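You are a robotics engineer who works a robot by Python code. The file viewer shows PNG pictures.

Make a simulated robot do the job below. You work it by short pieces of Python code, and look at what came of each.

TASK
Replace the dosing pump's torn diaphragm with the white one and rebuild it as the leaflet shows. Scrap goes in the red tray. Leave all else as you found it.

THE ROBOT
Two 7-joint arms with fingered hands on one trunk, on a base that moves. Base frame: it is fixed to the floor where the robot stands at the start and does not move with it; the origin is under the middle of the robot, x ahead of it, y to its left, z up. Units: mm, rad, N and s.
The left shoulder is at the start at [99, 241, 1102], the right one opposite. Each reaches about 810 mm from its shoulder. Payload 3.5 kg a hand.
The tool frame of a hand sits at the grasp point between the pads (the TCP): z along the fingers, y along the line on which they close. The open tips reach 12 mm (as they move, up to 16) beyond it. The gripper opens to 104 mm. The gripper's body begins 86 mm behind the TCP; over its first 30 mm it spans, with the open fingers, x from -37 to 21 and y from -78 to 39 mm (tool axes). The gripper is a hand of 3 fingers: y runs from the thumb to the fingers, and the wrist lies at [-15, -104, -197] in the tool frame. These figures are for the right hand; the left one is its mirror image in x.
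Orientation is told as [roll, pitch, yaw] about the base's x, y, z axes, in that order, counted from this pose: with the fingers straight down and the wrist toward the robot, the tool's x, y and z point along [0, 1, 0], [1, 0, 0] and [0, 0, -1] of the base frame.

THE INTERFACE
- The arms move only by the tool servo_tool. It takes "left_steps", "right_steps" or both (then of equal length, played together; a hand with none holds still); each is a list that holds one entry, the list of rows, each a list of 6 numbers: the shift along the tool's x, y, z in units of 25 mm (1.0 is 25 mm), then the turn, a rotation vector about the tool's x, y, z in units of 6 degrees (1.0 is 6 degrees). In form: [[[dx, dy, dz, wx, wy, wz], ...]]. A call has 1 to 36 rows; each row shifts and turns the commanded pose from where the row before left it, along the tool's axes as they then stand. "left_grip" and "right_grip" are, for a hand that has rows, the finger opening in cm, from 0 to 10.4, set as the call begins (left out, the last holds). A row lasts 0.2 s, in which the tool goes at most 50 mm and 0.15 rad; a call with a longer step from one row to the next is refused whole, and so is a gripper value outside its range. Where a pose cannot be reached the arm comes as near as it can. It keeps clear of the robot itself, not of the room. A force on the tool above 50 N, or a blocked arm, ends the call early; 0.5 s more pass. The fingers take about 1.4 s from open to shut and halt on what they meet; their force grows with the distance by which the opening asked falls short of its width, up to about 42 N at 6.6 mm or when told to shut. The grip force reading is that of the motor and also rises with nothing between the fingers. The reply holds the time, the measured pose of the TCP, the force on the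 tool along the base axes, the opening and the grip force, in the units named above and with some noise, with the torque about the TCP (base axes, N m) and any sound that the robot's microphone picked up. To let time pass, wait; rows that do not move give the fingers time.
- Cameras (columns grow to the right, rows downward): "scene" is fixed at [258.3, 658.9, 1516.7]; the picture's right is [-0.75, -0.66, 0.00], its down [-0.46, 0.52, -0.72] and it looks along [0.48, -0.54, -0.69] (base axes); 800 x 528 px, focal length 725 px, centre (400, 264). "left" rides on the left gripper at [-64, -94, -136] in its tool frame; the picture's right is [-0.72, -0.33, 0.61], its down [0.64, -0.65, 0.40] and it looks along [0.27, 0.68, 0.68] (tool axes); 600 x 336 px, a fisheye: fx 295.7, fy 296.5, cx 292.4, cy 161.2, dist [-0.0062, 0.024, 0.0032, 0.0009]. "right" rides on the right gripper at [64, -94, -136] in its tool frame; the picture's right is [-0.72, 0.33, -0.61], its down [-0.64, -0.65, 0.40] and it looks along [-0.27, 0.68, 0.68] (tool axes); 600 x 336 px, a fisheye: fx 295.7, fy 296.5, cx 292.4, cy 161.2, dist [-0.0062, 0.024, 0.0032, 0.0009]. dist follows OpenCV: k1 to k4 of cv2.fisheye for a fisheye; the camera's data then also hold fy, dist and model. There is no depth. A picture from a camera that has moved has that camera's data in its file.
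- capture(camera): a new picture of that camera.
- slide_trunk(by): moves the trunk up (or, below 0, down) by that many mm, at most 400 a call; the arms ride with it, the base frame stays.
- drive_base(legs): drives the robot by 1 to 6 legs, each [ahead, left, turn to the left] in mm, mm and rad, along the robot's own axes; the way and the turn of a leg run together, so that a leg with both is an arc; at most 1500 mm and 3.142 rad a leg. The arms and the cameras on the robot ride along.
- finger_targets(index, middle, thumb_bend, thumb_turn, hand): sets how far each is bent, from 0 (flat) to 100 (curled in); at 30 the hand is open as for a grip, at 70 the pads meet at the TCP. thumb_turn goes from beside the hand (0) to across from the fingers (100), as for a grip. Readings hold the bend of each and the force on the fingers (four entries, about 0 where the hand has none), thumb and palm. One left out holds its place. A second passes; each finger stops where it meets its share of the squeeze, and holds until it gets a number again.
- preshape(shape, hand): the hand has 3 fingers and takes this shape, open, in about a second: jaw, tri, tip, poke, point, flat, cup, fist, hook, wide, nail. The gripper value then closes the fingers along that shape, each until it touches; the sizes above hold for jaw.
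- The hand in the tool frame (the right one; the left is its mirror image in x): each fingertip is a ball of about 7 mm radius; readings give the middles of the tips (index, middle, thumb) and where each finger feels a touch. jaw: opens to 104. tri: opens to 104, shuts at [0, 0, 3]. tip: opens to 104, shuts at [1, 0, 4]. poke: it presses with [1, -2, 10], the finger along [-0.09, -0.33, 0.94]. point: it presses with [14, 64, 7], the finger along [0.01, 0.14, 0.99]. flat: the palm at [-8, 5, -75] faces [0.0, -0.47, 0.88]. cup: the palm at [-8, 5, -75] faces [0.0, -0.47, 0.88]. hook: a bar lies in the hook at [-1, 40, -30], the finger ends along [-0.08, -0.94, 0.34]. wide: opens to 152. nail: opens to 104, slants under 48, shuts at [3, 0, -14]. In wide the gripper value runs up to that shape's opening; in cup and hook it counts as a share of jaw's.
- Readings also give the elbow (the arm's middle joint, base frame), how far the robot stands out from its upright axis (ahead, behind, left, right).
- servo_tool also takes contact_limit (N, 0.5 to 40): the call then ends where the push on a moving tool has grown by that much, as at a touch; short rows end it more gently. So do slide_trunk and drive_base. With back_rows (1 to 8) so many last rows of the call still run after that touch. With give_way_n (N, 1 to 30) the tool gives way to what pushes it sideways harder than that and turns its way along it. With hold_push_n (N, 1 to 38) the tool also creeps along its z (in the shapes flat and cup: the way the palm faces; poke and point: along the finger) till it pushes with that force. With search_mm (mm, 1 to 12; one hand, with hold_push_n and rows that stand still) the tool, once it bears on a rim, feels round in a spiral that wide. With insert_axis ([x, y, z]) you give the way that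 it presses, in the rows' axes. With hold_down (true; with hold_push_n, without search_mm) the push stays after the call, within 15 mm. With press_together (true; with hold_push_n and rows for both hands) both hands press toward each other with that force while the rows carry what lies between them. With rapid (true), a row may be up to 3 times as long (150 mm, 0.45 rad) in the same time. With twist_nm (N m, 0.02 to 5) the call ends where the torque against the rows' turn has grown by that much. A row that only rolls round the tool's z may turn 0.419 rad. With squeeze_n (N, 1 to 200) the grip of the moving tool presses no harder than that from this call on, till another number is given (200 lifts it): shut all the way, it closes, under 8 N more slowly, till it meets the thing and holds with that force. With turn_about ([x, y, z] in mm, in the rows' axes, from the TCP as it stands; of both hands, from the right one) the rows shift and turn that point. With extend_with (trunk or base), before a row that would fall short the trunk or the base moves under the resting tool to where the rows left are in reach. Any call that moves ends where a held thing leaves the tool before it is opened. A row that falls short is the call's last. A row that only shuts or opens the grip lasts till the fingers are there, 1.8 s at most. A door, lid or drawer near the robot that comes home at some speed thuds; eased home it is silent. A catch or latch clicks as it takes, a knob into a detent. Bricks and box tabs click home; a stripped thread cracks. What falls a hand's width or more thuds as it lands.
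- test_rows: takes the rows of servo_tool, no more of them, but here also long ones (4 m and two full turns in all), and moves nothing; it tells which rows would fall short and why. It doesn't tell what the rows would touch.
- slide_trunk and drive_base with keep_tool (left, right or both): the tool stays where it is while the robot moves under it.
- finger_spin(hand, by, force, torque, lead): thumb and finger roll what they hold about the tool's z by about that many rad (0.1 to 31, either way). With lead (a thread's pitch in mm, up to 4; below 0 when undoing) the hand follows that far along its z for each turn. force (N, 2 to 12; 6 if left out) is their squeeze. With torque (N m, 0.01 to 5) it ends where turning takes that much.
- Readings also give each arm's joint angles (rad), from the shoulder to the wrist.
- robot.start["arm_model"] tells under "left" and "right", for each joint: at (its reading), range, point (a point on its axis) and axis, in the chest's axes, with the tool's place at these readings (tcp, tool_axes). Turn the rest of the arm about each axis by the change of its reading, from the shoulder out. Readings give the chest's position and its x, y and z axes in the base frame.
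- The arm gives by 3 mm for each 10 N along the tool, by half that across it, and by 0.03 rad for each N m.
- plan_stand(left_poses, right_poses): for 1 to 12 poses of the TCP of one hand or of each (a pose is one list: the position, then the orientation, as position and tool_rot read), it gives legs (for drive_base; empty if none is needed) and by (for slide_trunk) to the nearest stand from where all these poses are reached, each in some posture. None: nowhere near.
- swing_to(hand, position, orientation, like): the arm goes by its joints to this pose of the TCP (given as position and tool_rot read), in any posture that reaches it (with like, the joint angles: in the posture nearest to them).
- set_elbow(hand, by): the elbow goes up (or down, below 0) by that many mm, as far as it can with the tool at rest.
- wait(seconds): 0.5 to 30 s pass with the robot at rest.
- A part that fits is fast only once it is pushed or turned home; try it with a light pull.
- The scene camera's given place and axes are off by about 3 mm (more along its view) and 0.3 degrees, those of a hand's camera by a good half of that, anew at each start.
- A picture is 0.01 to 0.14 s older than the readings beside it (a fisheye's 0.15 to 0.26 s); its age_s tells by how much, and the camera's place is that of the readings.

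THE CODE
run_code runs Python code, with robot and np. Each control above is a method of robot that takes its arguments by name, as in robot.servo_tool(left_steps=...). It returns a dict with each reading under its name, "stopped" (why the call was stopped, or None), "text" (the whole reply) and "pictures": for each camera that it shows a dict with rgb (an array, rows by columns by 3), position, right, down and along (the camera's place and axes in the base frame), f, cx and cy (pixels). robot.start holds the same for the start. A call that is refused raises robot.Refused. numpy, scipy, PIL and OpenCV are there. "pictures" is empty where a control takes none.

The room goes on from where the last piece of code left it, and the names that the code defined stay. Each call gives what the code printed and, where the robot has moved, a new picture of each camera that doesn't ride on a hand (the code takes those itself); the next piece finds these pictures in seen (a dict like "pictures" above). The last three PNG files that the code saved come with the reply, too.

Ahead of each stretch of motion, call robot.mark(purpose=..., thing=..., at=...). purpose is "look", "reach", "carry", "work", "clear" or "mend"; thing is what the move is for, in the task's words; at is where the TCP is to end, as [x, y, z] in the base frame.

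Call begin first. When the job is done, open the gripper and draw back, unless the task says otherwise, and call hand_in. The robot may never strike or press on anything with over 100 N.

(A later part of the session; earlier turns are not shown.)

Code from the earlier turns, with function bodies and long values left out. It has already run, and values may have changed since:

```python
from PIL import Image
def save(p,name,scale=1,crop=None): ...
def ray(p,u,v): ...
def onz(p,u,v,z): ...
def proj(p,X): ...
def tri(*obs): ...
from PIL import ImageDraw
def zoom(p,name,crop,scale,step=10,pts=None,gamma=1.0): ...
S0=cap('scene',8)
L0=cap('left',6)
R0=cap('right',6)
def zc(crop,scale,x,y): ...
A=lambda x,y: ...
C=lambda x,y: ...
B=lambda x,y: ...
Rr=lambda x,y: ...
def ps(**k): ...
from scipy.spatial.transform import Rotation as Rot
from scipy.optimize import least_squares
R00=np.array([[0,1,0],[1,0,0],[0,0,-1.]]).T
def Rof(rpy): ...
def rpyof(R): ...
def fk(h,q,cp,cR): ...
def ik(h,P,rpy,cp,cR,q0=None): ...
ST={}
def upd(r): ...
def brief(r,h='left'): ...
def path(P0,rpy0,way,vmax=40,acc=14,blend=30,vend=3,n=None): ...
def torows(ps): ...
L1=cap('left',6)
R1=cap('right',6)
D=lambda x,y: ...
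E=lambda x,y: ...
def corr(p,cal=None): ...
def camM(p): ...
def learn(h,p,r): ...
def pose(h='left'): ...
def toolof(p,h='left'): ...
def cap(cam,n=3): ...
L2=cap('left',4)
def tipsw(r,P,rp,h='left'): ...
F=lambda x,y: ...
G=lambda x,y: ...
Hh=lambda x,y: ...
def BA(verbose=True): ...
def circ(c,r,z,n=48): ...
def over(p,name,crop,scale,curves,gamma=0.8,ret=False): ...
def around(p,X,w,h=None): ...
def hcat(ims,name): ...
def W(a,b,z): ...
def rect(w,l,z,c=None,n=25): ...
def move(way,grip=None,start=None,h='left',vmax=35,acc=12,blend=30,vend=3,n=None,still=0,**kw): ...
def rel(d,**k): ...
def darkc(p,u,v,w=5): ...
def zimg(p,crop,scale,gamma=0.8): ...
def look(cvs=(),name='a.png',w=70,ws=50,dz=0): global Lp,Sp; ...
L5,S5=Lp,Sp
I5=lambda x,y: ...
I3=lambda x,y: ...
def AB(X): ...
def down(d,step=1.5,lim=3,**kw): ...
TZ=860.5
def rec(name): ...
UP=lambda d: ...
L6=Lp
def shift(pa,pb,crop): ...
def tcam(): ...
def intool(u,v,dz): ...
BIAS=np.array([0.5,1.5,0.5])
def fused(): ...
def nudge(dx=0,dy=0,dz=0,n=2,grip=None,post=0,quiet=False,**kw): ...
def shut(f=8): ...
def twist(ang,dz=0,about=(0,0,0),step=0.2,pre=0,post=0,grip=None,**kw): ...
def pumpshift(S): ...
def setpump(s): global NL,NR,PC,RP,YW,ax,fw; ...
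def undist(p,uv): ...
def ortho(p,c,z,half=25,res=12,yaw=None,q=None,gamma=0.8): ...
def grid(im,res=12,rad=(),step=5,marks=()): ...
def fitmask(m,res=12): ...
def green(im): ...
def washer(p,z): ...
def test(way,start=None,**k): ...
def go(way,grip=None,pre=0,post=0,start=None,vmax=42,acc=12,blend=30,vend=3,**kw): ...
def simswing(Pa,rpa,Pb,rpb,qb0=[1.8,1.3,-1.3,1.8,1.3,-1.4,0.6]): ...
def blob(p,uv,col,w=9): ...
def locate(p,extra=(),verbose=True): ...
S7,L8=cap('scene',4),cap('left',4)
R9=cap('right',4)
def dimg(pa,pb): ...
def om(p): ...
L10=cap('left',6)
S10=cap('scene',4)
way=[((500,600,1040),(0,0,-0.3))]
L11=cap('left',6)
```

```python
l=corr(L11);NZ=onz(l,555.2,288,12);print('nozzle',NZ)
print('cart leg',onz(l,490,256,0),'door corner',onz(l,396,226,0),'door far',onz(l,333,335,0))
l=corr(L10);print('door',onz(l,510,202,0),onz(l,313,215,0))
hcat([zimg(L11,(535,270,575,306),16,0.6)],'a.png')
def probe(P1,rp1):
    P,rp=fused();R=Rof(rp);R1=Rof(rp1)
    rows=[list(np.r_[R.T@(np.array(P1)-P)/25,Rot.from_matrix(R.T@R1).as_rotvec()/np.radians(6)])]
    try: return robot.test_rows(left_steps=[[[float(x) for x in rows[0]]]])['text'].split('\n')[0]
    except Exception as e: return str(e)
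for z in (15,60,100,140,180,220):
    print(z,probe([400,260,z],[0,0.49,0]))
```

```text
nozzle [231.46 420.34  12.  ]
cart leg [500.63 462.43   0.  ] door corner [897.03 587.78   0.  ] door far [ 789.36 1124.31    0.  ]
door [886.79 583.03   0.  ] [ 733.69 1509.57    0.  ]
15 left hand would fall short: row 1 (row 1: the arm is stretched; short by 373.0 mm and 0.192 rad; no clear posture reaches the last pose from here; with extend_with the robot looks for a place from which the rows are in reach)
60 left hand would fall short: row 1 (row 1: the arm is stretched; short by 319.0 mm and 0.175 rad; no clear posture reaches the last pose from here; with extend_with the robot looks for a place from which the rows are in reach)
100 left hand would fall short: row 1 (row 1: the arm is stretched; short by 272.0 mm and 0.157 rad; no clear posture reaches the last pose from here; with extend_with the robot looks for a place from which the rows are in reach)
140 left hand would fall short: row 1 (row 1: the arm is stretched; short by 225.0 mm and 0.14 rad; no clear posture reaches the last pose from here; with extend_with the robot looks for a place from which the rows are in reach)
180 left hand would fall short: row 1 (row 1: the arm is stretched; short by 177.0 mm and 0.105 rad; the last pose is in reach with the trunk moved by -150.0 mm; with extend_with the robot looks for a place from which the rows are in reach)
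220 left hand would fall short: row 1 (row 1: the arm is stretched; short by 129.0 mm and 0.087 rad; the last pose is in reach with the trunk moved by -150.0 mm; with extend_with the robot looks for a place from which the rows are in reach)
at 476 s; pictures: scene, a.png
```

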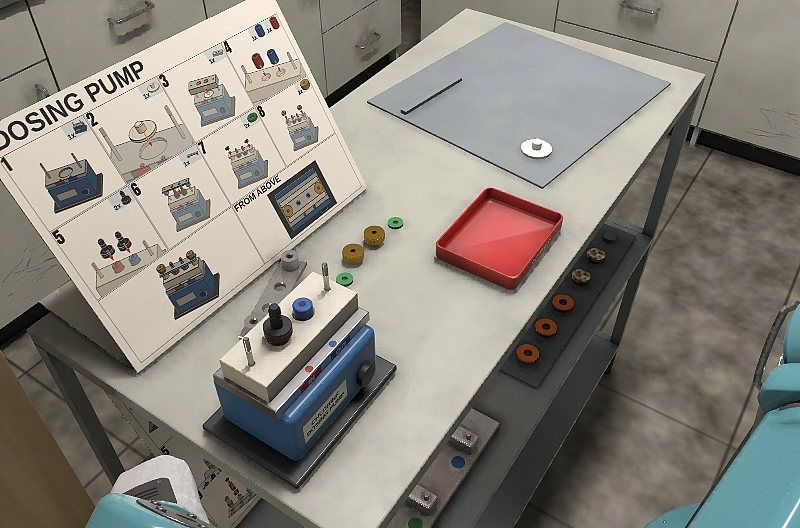

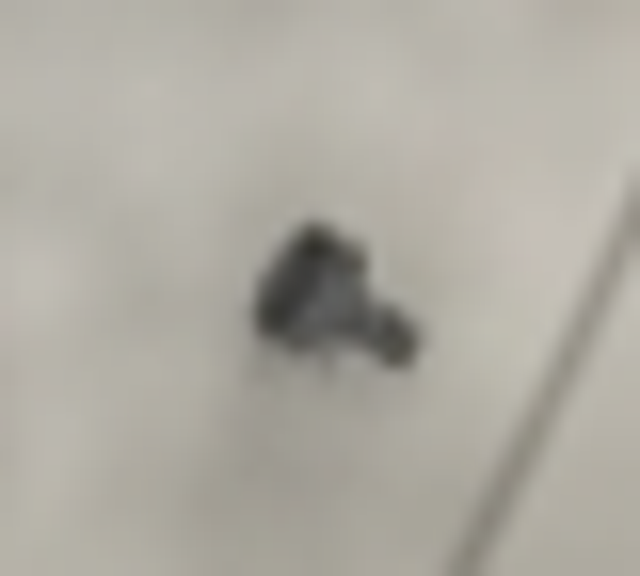

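```python
S11=cap('scene',10)
hcat([zimg(S11,(20,270,160,390),7,0.7),zimg(L11,(235,50,315,115),10,0.7)],'a.png')
zoom(S11,'b.png',(230,0,390,210),5.5)
hcat([zimg(L8,(120,55,170,105),10),zimg(L2,(120,80,170,130),10),zimg(L10,(550,20,600,70),10)],'c.png')
```

```text
at 476 s; pictures: a.png, b.png, c.png
```

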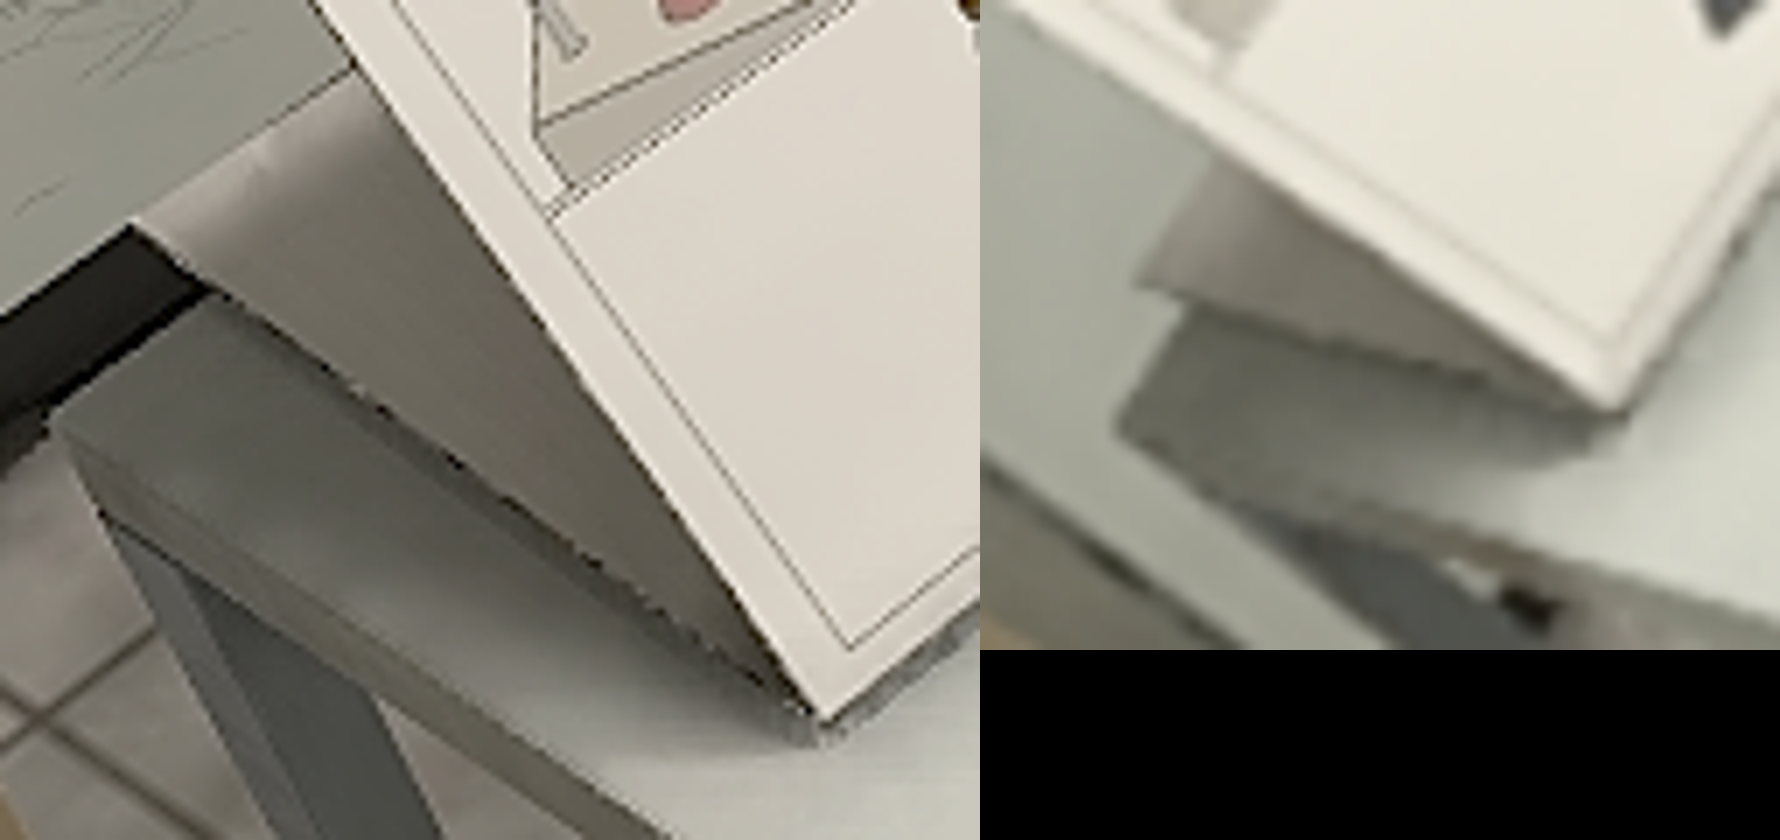

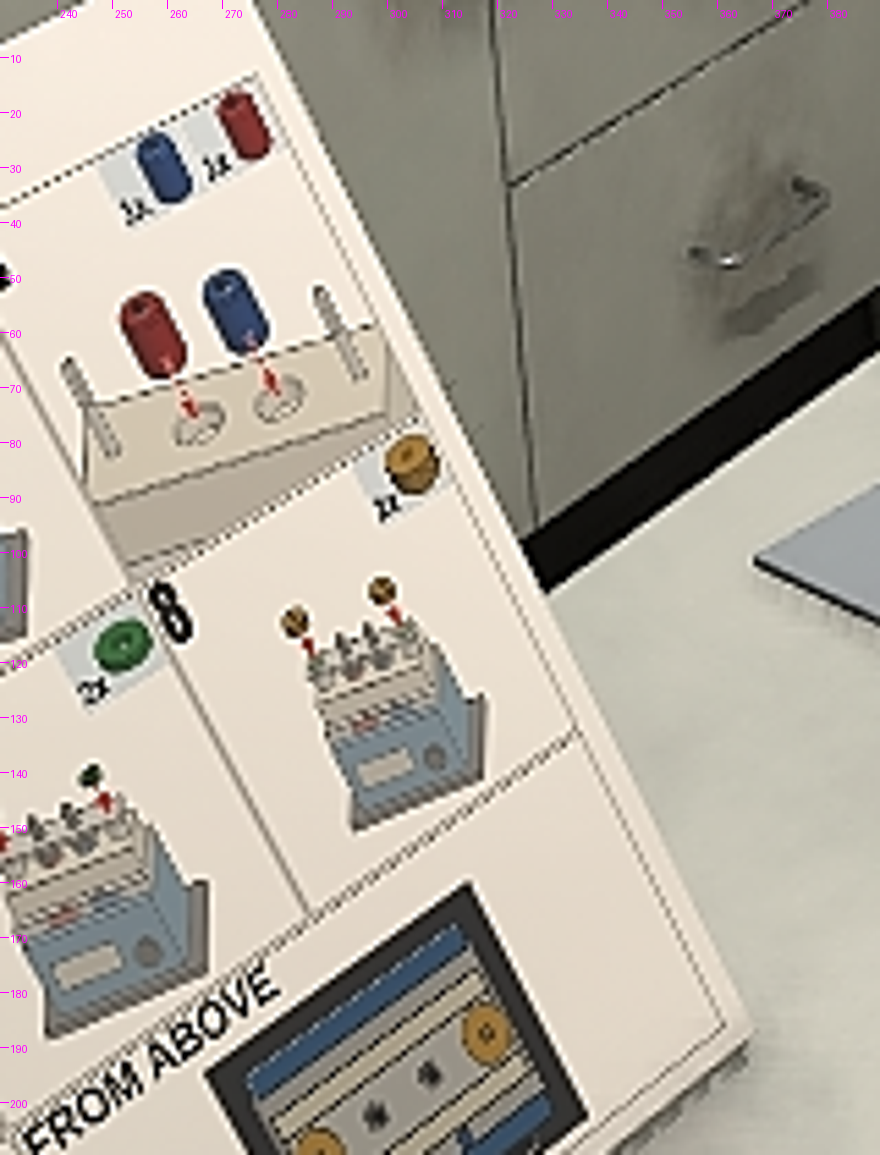

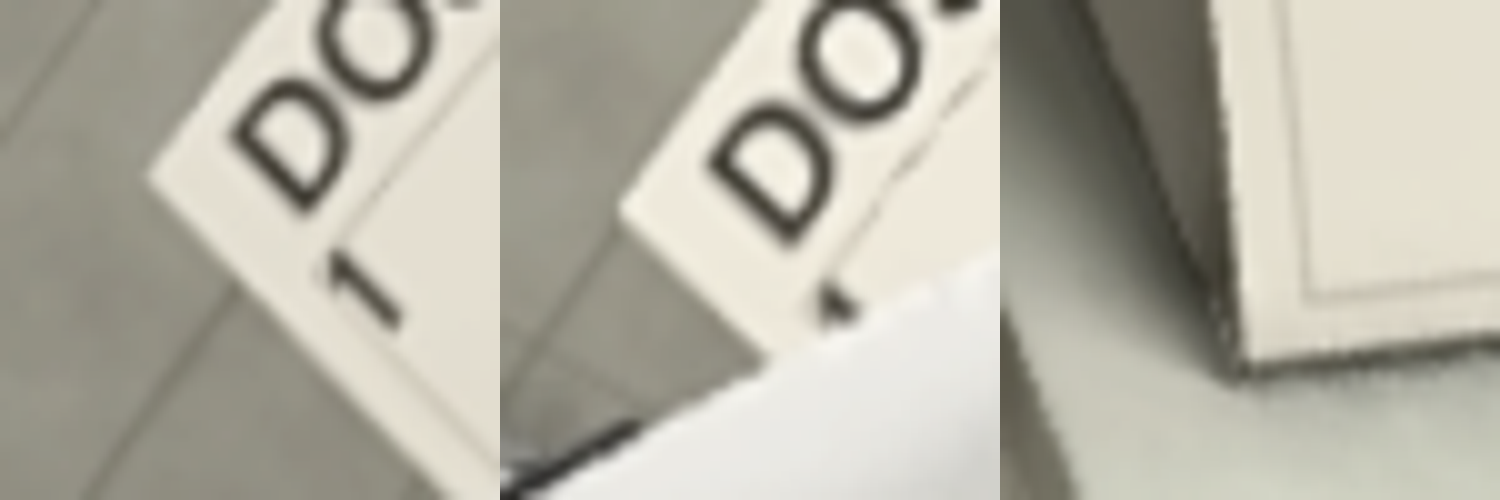

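```python
def leafpt(x,geo,s,t,base=False):
    "x: centre of the front edge (2) and yaw; s: to the left from the middle; t: up the board, or back along the foot"
    f=np.array([np.cos(x[2]),np.sin(x[2]),0]);a=np.array([-np.sin(x[2]),np.cos(x[2]),0]);o=np.array([x[0],x[1],TZ+2])
    return o+s*a+(t*f if base else t*(np.cos(geo[2])*f+np.sin(geo[2])*np.array([0,0,1])))
s_,l8,l2,l10,l11,l0,l1,r0,r1=[corr(p) for p in (S11,L8,L2,L10,L11,L0,L1,R0,R1)]
def lres(z):
    xn,xo,geo=z[:3],z[3:6],z[6:];w,h,sl,d=geo[0]/2,geo[1],geo[2],geo[3];res=[]
    def pt(x,q,uv,s,t,base=False): res.extend(proj(q,leafpt(x,geo,s,t,base))[0]-uv)
    def ln(x,q,uv,a,b):
        pa,pb=proj(q,[leafpt(x,geo,*a),leafpt(x,geo,*b)]);n=pb-pa;n=np.array([-n[1],n[0]])/np.linalg.norm(n);res.append((np.array(uv)-pa)@n)
    pt(xn,s_,zc((20,270),7,826,720),w,0);pt(xn,s_,zc((20,270),7,133,220),w,d,True);pt(xn,s_,zc((230,0),5.5,752,1032),-w,0)
    pt(xn,l11,zc((235,50),10,1612-980,408),w,0);pt(xn,l11,zc((235,50),10,1135-980,283),w,d,True);pt(xn,l8,zc((120,55),10,145,176),w,h);pt(xn,l10,zc((550,20),10,245,362),w,0);pt(xn,l8,(1079/2.2-.5,79/2.2-.5),-w,0)
    ln(xn,s_,zc((230,0),5.5,255,2),(-w,0),(-w,h));ln(xn,s_,zc((230,0),5.5,88,1),(-w,h),(w,h));ln(xn,s_,(0,118),(-w,h),(w,h));ln(xn,s_,zc((20,270),7,322,2),(w,0),(w,h))
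    pt(xo,l2,zc((120,80),10,117,207),w,h);pt(xo,l0,(313/2-.5,41/2-.5),w,h);pt(xo,l1,(265/2-.5,130/2-.5),w,h);pt(xo,s_,(168,388.5),w,0);pt(xo,s_,(372.5,189.5),-w,0);pt(xo,s_,(53.5,324),w,d,True);pt(xo,r0,zc((30,0),4,1367,37),-w,h)
    return np.array(res)
s=least_squares(lres,[845,270,0.08,820,270,0.17,420,310,1.05,180],loss='soft_l1');LN,LO,LG=s.x[:3],s.x[3:6],s.x[6:]
print(LN,LO,LG,np.degrees(LG[2]),s.fun.round(1))
for nm,x in (('now',LN),('start',LO)): print(nm,'top middle',leafpt(x,LG,0,LG[1]),'foot rear middle',leafpt(x,LG,0,LG[3],True),'yaw',round(x[2],3))
for nm,a in dict(FL=(210,0),FR=(-210,0),TL=(210,LG[1]),TR=(-210,LG[1]),BL=(210,LG[3],True),mid=(0,LG[1]/2)).items(): print(nm,round(np.linalg.norm(leafpt(LN,LG,*a)-leafpt(LO,LG,*a)),1),end='; ')
print('table back left',onz(s_,*zc((20,270),7,50,420),TZ),AB(onz(s_,*zc((20,270),7,50,420),TZ)))
```

```text
[844.74 274.19   0.09] [818.05 266.73   0.18] [418.05 301.12   1.06 189.85] 60.96425616433309 [-0.2  0.6  0.4  0.4 -0.1  1.2  0.2 -0.2 -0.4 -1.4 -0.5 -1.3  1.2 -1.5  0.2 -0.4  0.3 -0.3  1.3  0.8  0.1  0.8 -0.7  0.4  0.6 -0.2 -0.1  0.3  0.2 -0.4  0.
 -1.   1.2 -1. ]
now top middle [ 990.28  287.53 1125.78] foot rear middle [1033.79  291.52  862.5 ] yaw 0.091
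start top middle [ 961.86  292.77 1125.78] foot rear middle [1004.86  300.55  862.5 ] yaw 0.179
FL 46.0; FR 9.8; TL 46.7; TR 12.8; BL 47.6; mid 27.6; table back left [984.66 532.66 860.5 ] (345.7, 102.3, 860.5)
at 476 s; pictures: none, as the robot has not moved
```

```python
import re
def pr2(P1,rp1):
    t=probe(P1,rp1)
    if t.startswith('every'): return 'ok'
    m=re.search(r'trunk moved by (-?[\d.]+)',t)
    if m: return 'T'+m.group(1)
    if 'another posture' in t: return 'post'
    if 'base' in t and 'it does with' in t: return 'base'
    return '-'
for z in (120,145,160,175):
    print(z,[(x,pr2([x,230,z],[0,0.49,0])) for x in (200,280,360,440,520,600)])
```

```text
120 [(200, '-'), (280, '-'), (360, '-'), (440, '-'), (520, '-'), (600, '-')]
145 [(200, '-'), (280, 'T-150.0'), (360, '-'), (440, '-'), (520, '-'), (600, '-')]
160 [(200, 'T-150.0'), (280, 'T-150.0'), (360, 'T-150.0'), (440, '-'), (520, '-'), (600, '-')]
175 [(200, 'T-150.0'), (280, 'T-150.0'), (360, 'T-150.0'), (440, 'T-150.0'), (520, '-'), (600, '-')]
at 476 s; pictures: scene
```

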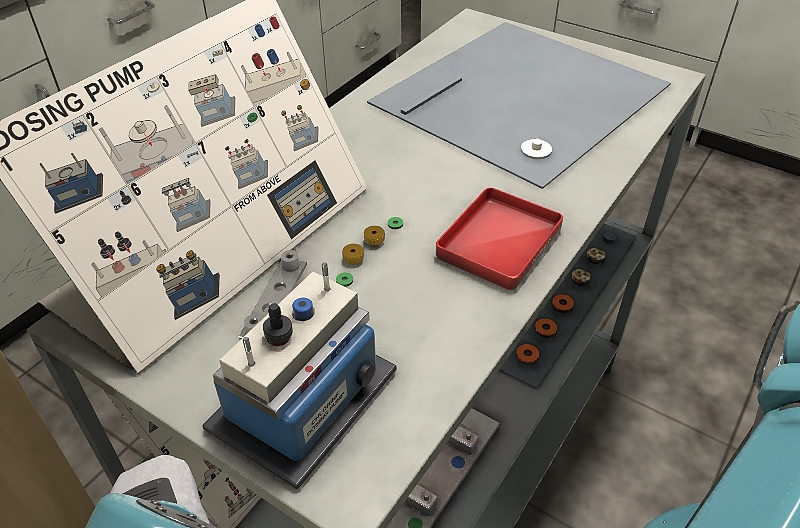

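```python
def floormap(p,c=(100,700),half=(1300,1400),res=0.28):
    q=corr(p);o=ortho(p,c,0,half=half,res=res,yaw=0.0)
    us=(np.arange(o.shape[1])+.5)/res-half[0];vs=(np.arange(o.shape[0])+.5)/res-half[1];U,V=np.meshgrid(us,vs)
    X=np.stack([c[0]-V,c[1]-U,0*U],-1)-q['position'];o[(X@q['along'])<0.3*np.linalg.norm(X,axis=-1)]=0
    im=Image.fromarray(o);d=ImageDraw.Draw(im)
    for x in range(-1000,1501,500):
        for y in range(-500,2001,500):
            u=(c[1]-y+half[0])*res;v=(c[0]-x+half[1])*res;d.ellipse([u-2,v-2,u+2,v+2],fill=(255,0,255));d.text((u+3,v),'%d,%d'%(x,y),fill=(255,0,255))
    return im
hcat([floormap(L5),floormap(L6)],'a.png');save(L6,'b.png',2)
def chest(bx,by,hd,dz=0):
    pit=0.2235-0.0011*dz;Rz=Rot.from_euler('z',hd).as_matrix()
    return np.array([bx,by,0])+Rz@np.array([80-0.32*dz,0,1105+dz]),Rz@Rot.from_euler('y',pit).as_matrix()
GT=leafpt(LN,LG,0,LG[1]-30);print('grip',GT)
qr=np.array(ST['right_joint angles'])
for st in [(240,100,0.8,0),(240,100,1.05,0),(240,100,1.05,100),(240,100,0.8,150),(240,100,1.2,100)]:
    c_,R_=chest(*st);print(st)
    for P_,rp_ in ((GT+[25,0,45],[0,0.506,0.09]),(GT,[0,0.506,0.09]),(GT+[0,0,70],[0,0.21,0.09]),(GT+[-60,-260,85],[0,0.21,0.09])):
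        q,e,mg=ik('right',P_,rp_,c_,R_,qr);print('   err %.1f'%e,q,'margin %.2f j%d'%(mg.min(),mg.argmin()+1),fk('right',q,c_,R_)[2][3].round())
```

```text
grip [ 975.78  286.2  1099.55]
(240, 100, 0.8, 0)
   err 44.0 [ 2.25  0.39 -1.5   0.2  -1.82  1.75 -2.66] margin 0.16 j4 [ 726.  128. 1231.]
   err 17.8 [ 2.18  0.38 -1.47  0.2  -1.82  1.78 -2.65] margin 0.16 j4 [ 730.  136. 1213.]
   err 0.0 [ 2.35  0.39 -1.77  0.34 -1.67  1.7  -2.57] margin 0.30 j6 [ 718.  121. 1249.]
   err 0.0 [ 2.93  1.25 -1.95  1.41 -1.7   2.01 -2.45] margin 0.00 j6 [ 724. -146. 1205.]
(240, 100, 1.05, 0)
   err 18.8 [ 2.36  0.68 -1.53  0.2  -1.96  1.87 -2.76] margin 0.13 j6 [ 750.  168. 1236.]
   err 0.0 [ 2.41  0.87 -1.93  0.62 -1.54  1.84 -2.51] margin 0.16 j6 [ 774.  118. 1215.]
   err 0.0 [ 2.58  0.95 -1.86  0.94 -1.78  1.83 -2.36] margin 0.17 j6 [ 769.   80. 1235.]
   err 0.0 [ 0.91  2.25 -0.33  1.46 -1.31  1.68 -2.58] margin 0.31 j2 [ 659. -135. 1259.]
(240, 100, 1.05, 100)
   err 9.3 [ 2.02  0.7  -1.46  0.2  -1.91  1.72 -2.72] margin 0.16 j4 [ 748.  157. 1288.]
   err 0.0 [ 2.04  0.93 -1.81  0.72 -1.56  1.66 -2.43] margin 0.35 j6 [ 774.   93. 1267.]
   err 0.0 [ 2.25  1.06 -1.82  1.12 -1.8   1.66 -2.21] margin 0.35 j6 [ 773.   45. 1289.]
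   err 0.0 [ 0.96  2.16 -0.62  1.71 -1.44  1.49 -2.41] margin 0.41 j2 [ 659. -177. 1321.]
(240, 100, 0.8, 150)
   err 41.1 [ 1.8   0.39 -1.38  0.2  -1.88  1.5  -2.62] margin 0.16 j4 [ 711.  111. 1309.]
   err 22.2 [ 1.72  0.38 -1.33  0.2  -1.9   1.51 -2.61] margin 0.16 j4 [ 711.  118. 1288.]
   err 0.0 [ 1.92  0.53 -1.73  0.64 -1.72  1.46 -2.34] margin 0.55 j6 [ 725.   69. 1327.]
   err 0.0 [ 2.08  1.45 -1.58  1.66 -1.83  1.72 -2.31] margin 0.29 j6 [ 701. -195. 1281.]
(240, 100, 1.2, 100)
   err 0.0 [ 2.19  1.01 -1.84  0.47 -1.67  1.76 -2.63] margin 0.25 j6 [ 773.  141. 1285.]
   err 0.0 [ 2.15  1.24 -1.81  0.94 -1.67  1.73 -2.37] margin 0.28 j6 [ 787.   82. 1253.]
   err 0.0 [ 2.32  1.32 -1.75  1.27 -1.94  1.79 -2.23] margin 0.22 j6 [ 785.   52. 1259.]
   err 0.0 [ 1.28  2.28 -0.83  1.72 -1.51  1.59 -2.49] margin 0.28 j2 [ 657. -159. 1292.]
at 476 s; pictures: a.png, b.png
```

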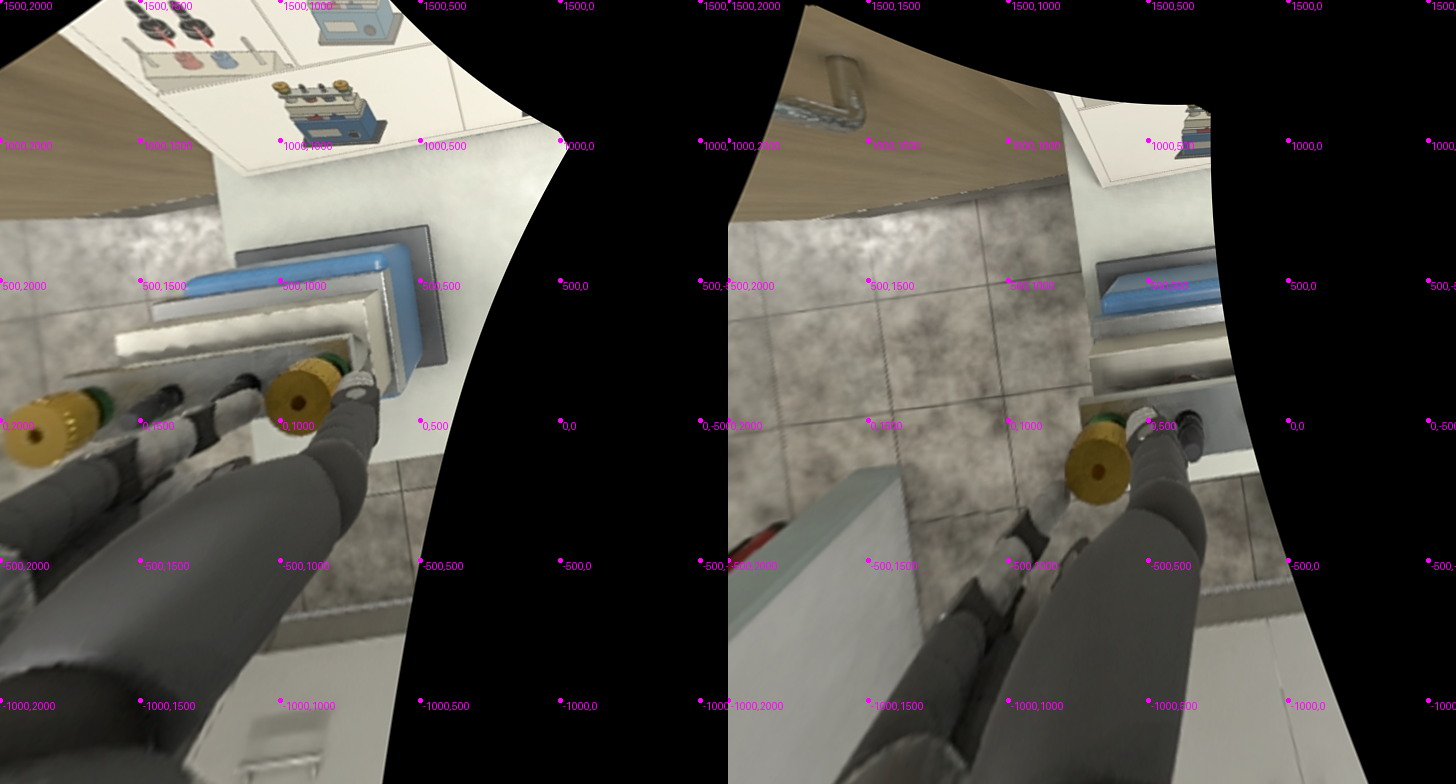

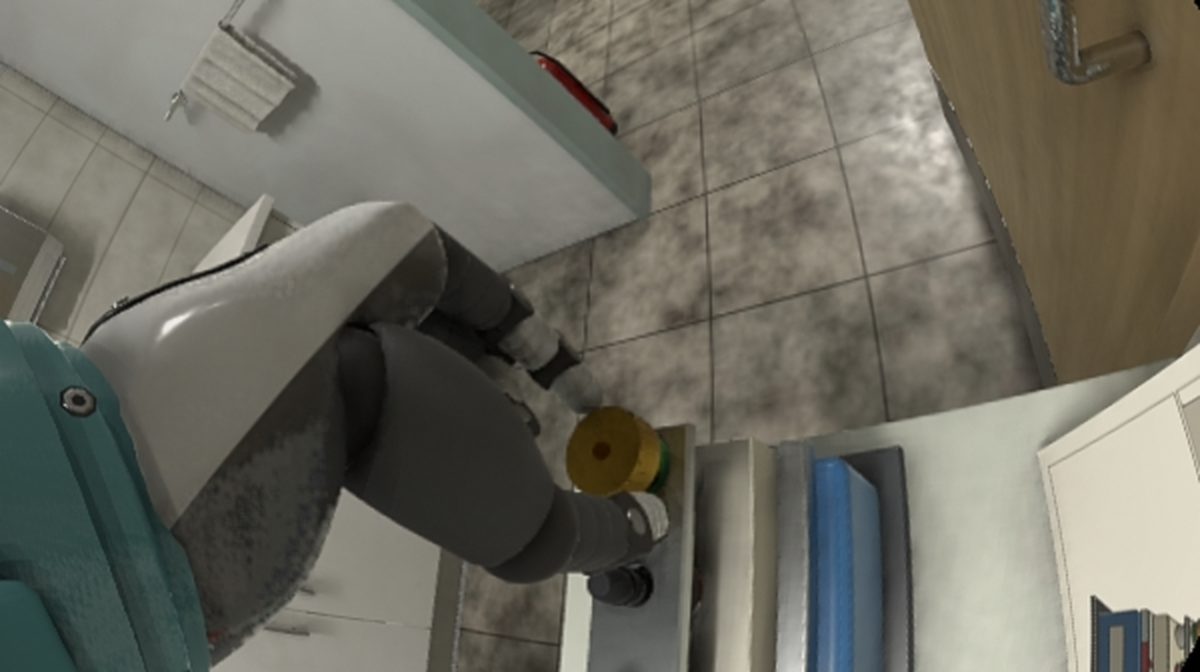

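```python
BIASH={'left':BIAS,'right':np.zeros(3)}
def fused(h='left'):
    P,rp=pose(h);Rm=Rot.from_matrix(np.array([Rof(rp),Rof(ST[h+'_tool_rot'])])).mean().as_matrix()
    return (P+np.array(ST[h+'_position'])-BIASH[h])/2,rpyof(Rm)
def mkrows(h,way,start=None,**k):
    P,rp=start or fused(h);way=[(P+w[0] if len(w)>2 else w[0],w[1]) for w in way]
    return [[float(x) for x in r_] for r_ in torows(path(P,rp,way,**k))]
def test(way,start=None,h='left',**k):
    t=robot.test_rows(**{h+'_steps':[mkrows(h,way,start,**k)]})['text'].split('\n')[0];ok=t.startswith('every row')
    if not ok: print(t)
    return ok
def go(way,grip=None,pre=0,post=0,start=None,h='left',vmax=42,acc=12,blend=30,vend=3,**kw):
    rows=mkrows(h,way,start,vmax=vmax,acc=acc,blend=blend,vend=vend)
    t=robot.test_rows(**{h+'_steps':[rows]})['text'].split('\n')[0]
    assert t.startswith('every row'),'nothing moved: '+t
    a={h+'_steps':[[[0]*6]*pre+rows+[[0]*6]*post]}
    if grip is not None: a[h+'_grip']=grip
    r=brief(robot.servo_tool(**a,**kw),h);Pc,rc=pose(h);print('    rows',len(rows),'camP',Pc.round(1),rc.round(4).tolist(),'q',r[h+'_joint angles'],'elbow',r[h+'_elbow']);return r
def base(): return np.array(ST['robot x, y, heading'])
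def RW(x,y,z):
    b=base();c,s=np.cos(b[2]),np.sin(b[2]);return np.array([b[0]+c*x-s*y,b[1]+s*x+c*y,z])
def WR(X):
    b=base();c,s=np.cos(b[2]),np.sin(b[2]);d=np.array(X[:2])-b[:2];return np.r_[c*d[0]+s*d[1],-s*d[0]+c*d[1],X[2:]].round(1)
def drive(legs,h='right',**kw):
    r=brief(robot.drive_base(legs=[[float(x) for x in l] for l in legs],**kw),h);print('    base',r['robot x, y, heading'],'stands out',r['stands out']);return r
robot.mark(purpose='mend',thing='fetch the leaflet stand as a dustpan for the fallen nozzle',at=[976,286,1100])
r=go([(RW(370,290,1100),(0,0,0.15))],vmax=40)
d=WR([250,100,0])
r=drive([[d[0],d[1],0],[0,0,1.2-base()[2]]])
print(r['left_position'],r['left_elbow'],r['right_elbow'])
```

```text
t 479.4 stop: None | P [502.8, 234.1, 1098.6] rot [0.005, -0.004, 0.151] F [0.2, -0.3, -0.4] T [-0.01, -0.02, -0.01] gap 40.3 gf 0.1 
    tips [[-6.0, 27.3, 4.0], [10.3, 27.2, 4.1], [0.0, -27.8, 3.1]] ff [0.0, 0.1, 0.1, 0.0, 0.1, 0.0]
    > left joints allow a turn about the tool's z of: [3.84, -1.92]
    rows 13 camP [ 503.1  231.9 1098.2] [0.0047, -0.0036, 0.1487] q [2.55, 1.306, -1.466, 2.416, 1.707, -1.778, 1.234] elbow [305.1, 468.5, 1177.5]
t 484.1 stop: None | P [720.8, 350.2, 1109.6] rot [0.0, -0.002, 1.212] F [-0.6, -0.7, 0.7] T [0.02, -0.01, -0.01] gap 103.8 gf 0.1 
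    tips [[5.0, 57.0, 2.7], [-10.3, 59.3, 4.8], [0.3, -58.8, 2.0]] ff [0.0, 0.0, 0.0, 0.0, 0.0, 0.0]
    base [249.4, 97.7, 1.215] stands out [479.0, 240.0, 587.0, 603.0]
[108.9, 550.7, 1098.6] [-182.3, 443.8, 1178.0] [803.5, 48.1, 1137.6]
at 484 s; pictures: scene
```

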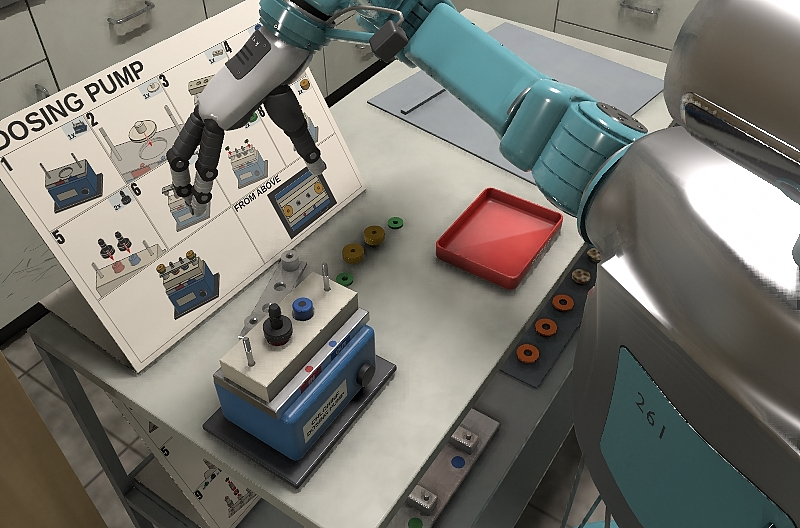

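```python
r=brief(robot.slide_trunk(by=100),'right');print(r['chest position'],r['chest axes'],r['trunk travel left (down, up)'])
def rpLean(lean,yaw): return tuple(rpyof(Rot.from_euler('z',yaw).as_matrix()@Rot.from_euler('y',lean).as_matrix()@R00))
LEAN=np.pi/2-LG[2];rpG=rpLean(LEAN,LN[2]);print(rpG)
pre=leafpt(LN,LG,0,LG[1]+22)
way=[((900,300,1205),rpLean(0.3,0.35)),(leafpt(LN,LG,0,LG[1]+50)+[-12,0,8],rpG),(pre,rpG)]
r=go(way,h='right',grip=5.5,vmax=35,blend=[60,20])
def look2(h,cvs=(),c=None,w=110,ws=90,name='a.png'):
    global Hp,Sp
    Hp=cap(h);Sp=cap('scene');P,rp=toolof(Hp,h);tw=tipsw(ST,P,rp,h);cv=list(cvs)+[tw[:1],tw[1:2],tw[2:]];c=P if c is None else c
    hcat([over(Hp,None,around(Hp,c,w),350/w,cv),over(Sp,None,around(Sp,c,ws),350/ws,cv)],name)
edge=np.array([leafpt(LN,LG,s_,LG[1]) for s_ in np.linspace(-209,209,85)])
look2('right',[edge,leafpt(LN,LG,0,LG[1])[None]])
```

```text
t 485.9 stop: None | P [721.4, 349.3, 1208.0] rot [0.002, 0.0, 1.212] F [0.5, -0.4, 0.1] T [0.01, 0.01, -0.01] gap 103.8 gf 0.1 
    tips [[5.0, 57.0, 2.7], [-10.3, 59.3, 4.8], [0.3, -58.8, 2.0]] ff [0.0, 0.0, 0.0, 0.0, 0.0, 0.1]
[263.3, 140.3, 1206.7] [[0.3493, 0.9285, -0.1264], [-0.936, 0.3521, 0.0], [0.0445, 0.1183, 0.992]] [-301.0, 453.0]
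(np.float64(1.3877787807814457e-17), np.float64(0.506769330698035), np.float64(0.09140643699332207))
t 489.6 stop: None | P [1000.6, 290.8, 1147.9] rot [-0.002, 0.502, 0.094] F [-0.9, -0.5, -0.5] T [0.03, 0.03, 0.0] gap 53.6 gf 0.0 
    tips [[6.3, 34.0, 3.9], [-10.5, 34.1, 3.5], [-1.1, -34.5, 3.8]] ff [0.1, 0.0, 0.0, 0.1, 0.1, 0.0]
    > right joints allow a turn about the tool's z of: [0.175, -0.349]
    rows 16 camP [1001.4  290.7 1147.9] [-0.0033, 0.5035, 0.0929] q [2.021, 1.047, -1.309, 0.553, -2.047, 1.868, -2.611] elbow [784.4, 137.9, 1269.0]
at 490 s; pictures: scene, a.png
```

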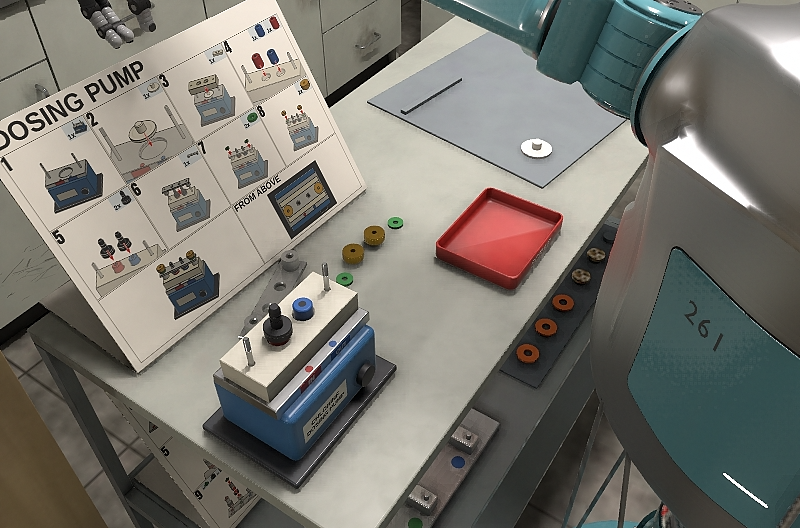

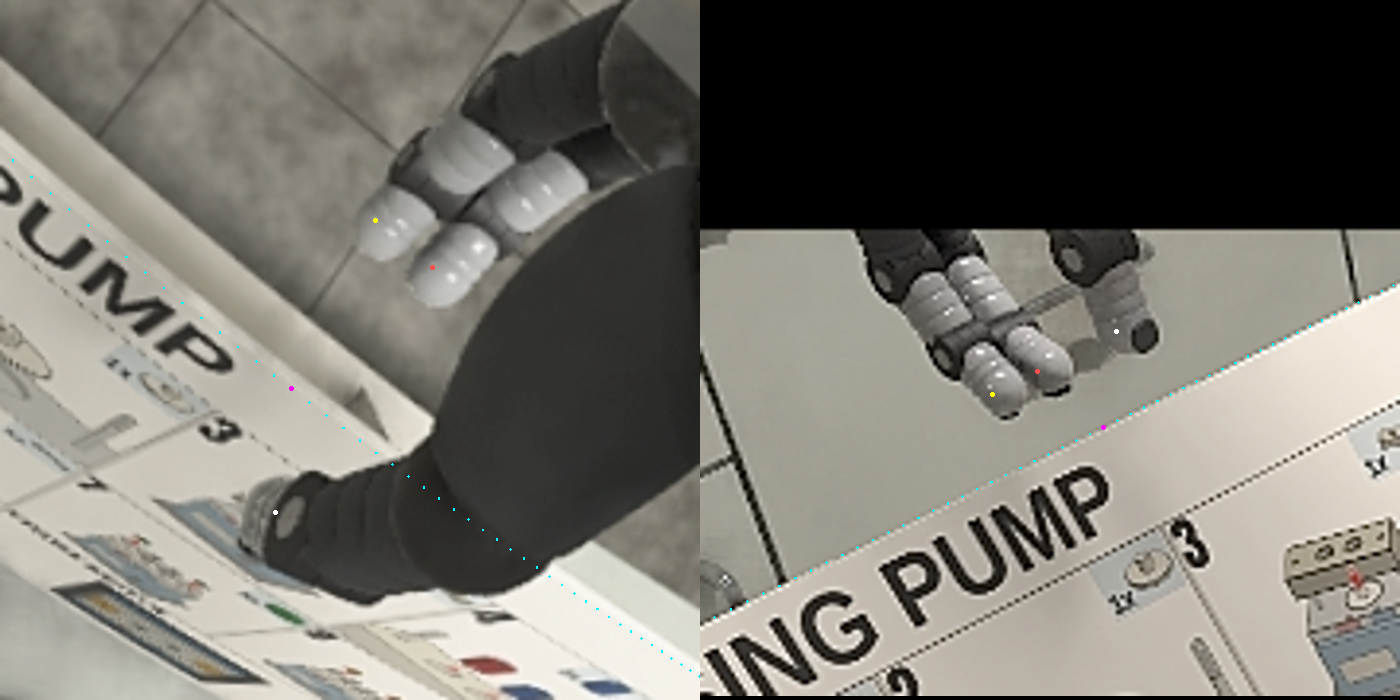

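```python
R12=cap('right',6);S12=cap('scene',3)
zoom(R12,'a.png',(0,0,600,336),2.6,20)
zoom(R12,'b.png',(230,195,350,275),11,10)
```

```text
at 490 s; pictures: a.png, b.png
```

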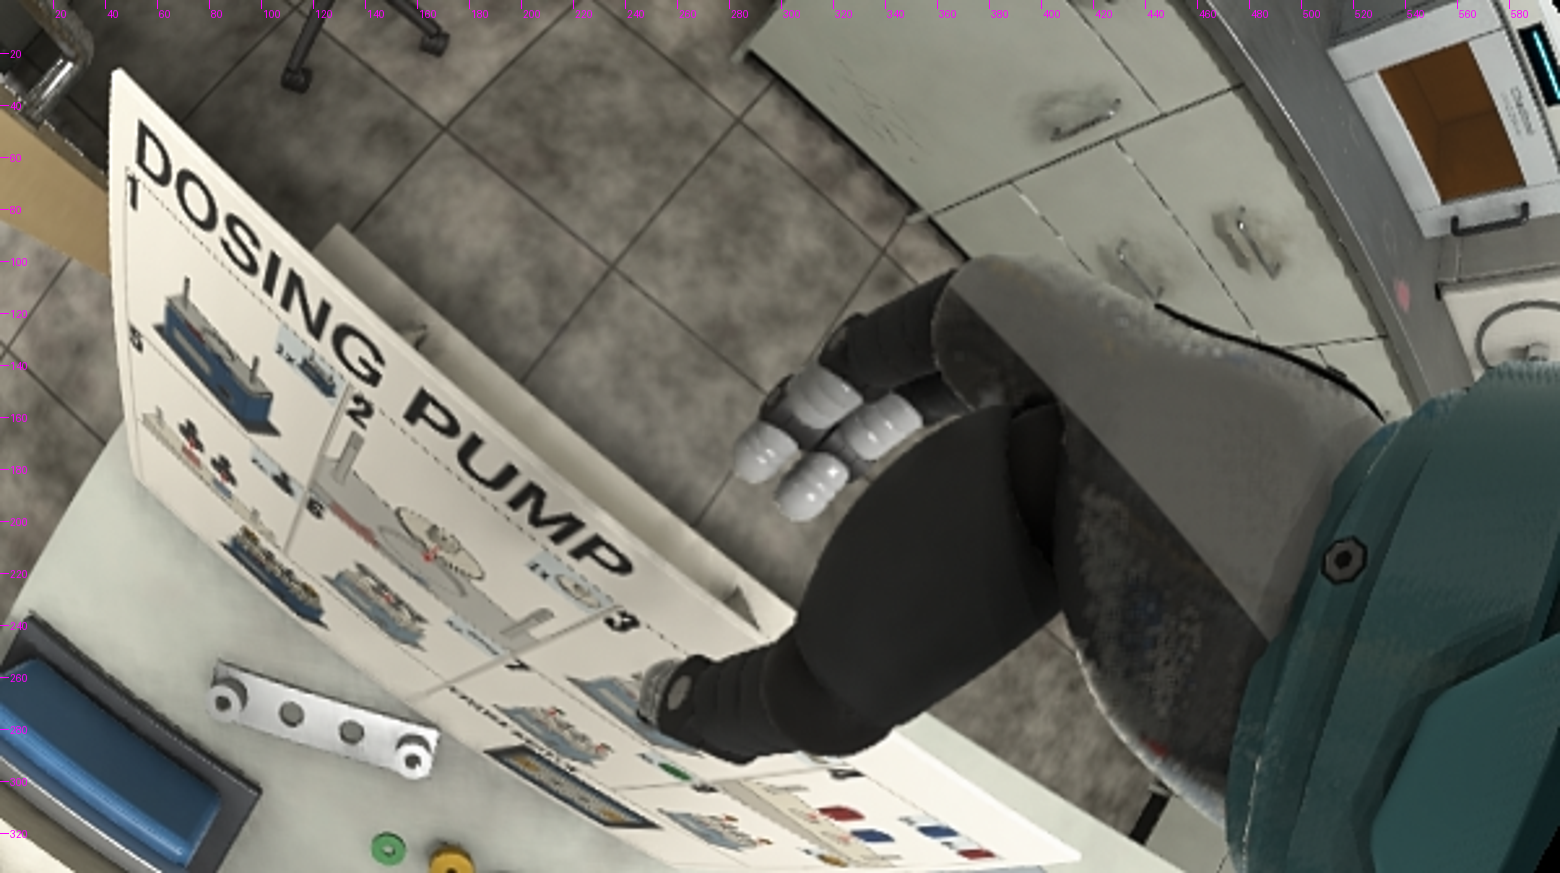

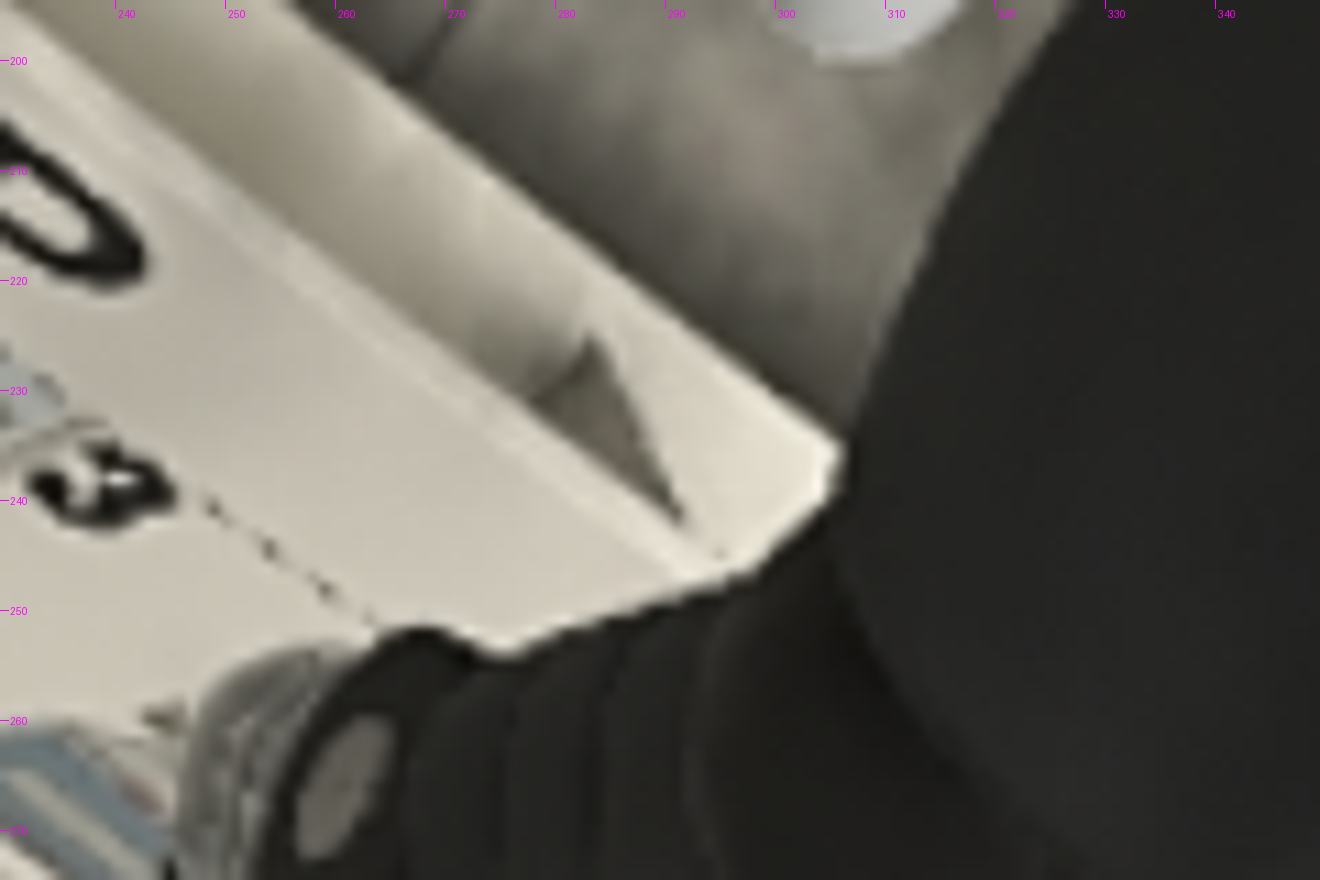

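```python
q=corr(R12);P,rp=toolof(R12,'right');Rt=Rof(rp)
o=[(q,*zc((0,0),2.6,113,72)),(q,*zc((0,0),2.6,1079,856))]
def onplane(q,u,v,X0,n):
    o_,d=ray(q,u,v);return o_+d*((X0-o_)@n)/(d@n)
for oo in o:
    X=onz(*oo,1125.8);print(X,Rt.T@(X-P))
print('ribs',[ (onz(q,*uv,TZ+3)-leafpt(LN,LG,0,0))@np.array([[np.cos(LN[2]),-np.sin(LN[2])],[np.sin(LN[2]),np.cos(LN[2])],[0,0]]) for uv in (zc((230,195),11,590,330),zc((0,0),2.6,424,327),zc((0,0),2.6,339,224))])
def nud(h,dx=0,dy=0,dz=0,n=2,grip=None,post=0,**kw):
    "shift along the tool's own axes"
    a={h+'_steps':[[[float(dx/25/n),float(dy/25/n),float(dz/25/n),0,0,0]]*n+[[0]*6]*post]}
    if grip is not None:a[h+'_grip']=grip
    return brief(robot.servo_tool(**a,**kw),h)
r=nud('right',0,3,50,n=10,grip=3.0,contact_limit=3)
look2('right',[edge])
```

```text
[ 972.47  494.12 1125.8 ] [205.32   1.94  23.49]
[1011.38   88.41 1125.8 ] [-202.25    2.91   24.31]
ribs [array([ 179.89, -120.39]), array([177.76, 127.8 ]), array([188.65, 209.05])]
t 492.0 stop: None | P [977.6, 287.6, 1101.9] rot [-0.003, 0.504, 0.093] F [-0.3, -0.3, -0.2] T [-0.01, -0.01, 0.02] gap 30.5 gf 0.0 
    tips [[6.5, 22.5, 4.1], [-11.2, 22.2, 3.8], [0.9, -23.2, 3.3]] ff [0.1, 0.0, 0.0, 0.0, 0.1, 0.0]
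    > right joints allow a turn about the tool's z of: [0.698, -0.524]
at 492 s; pictures: scene, a.png
```

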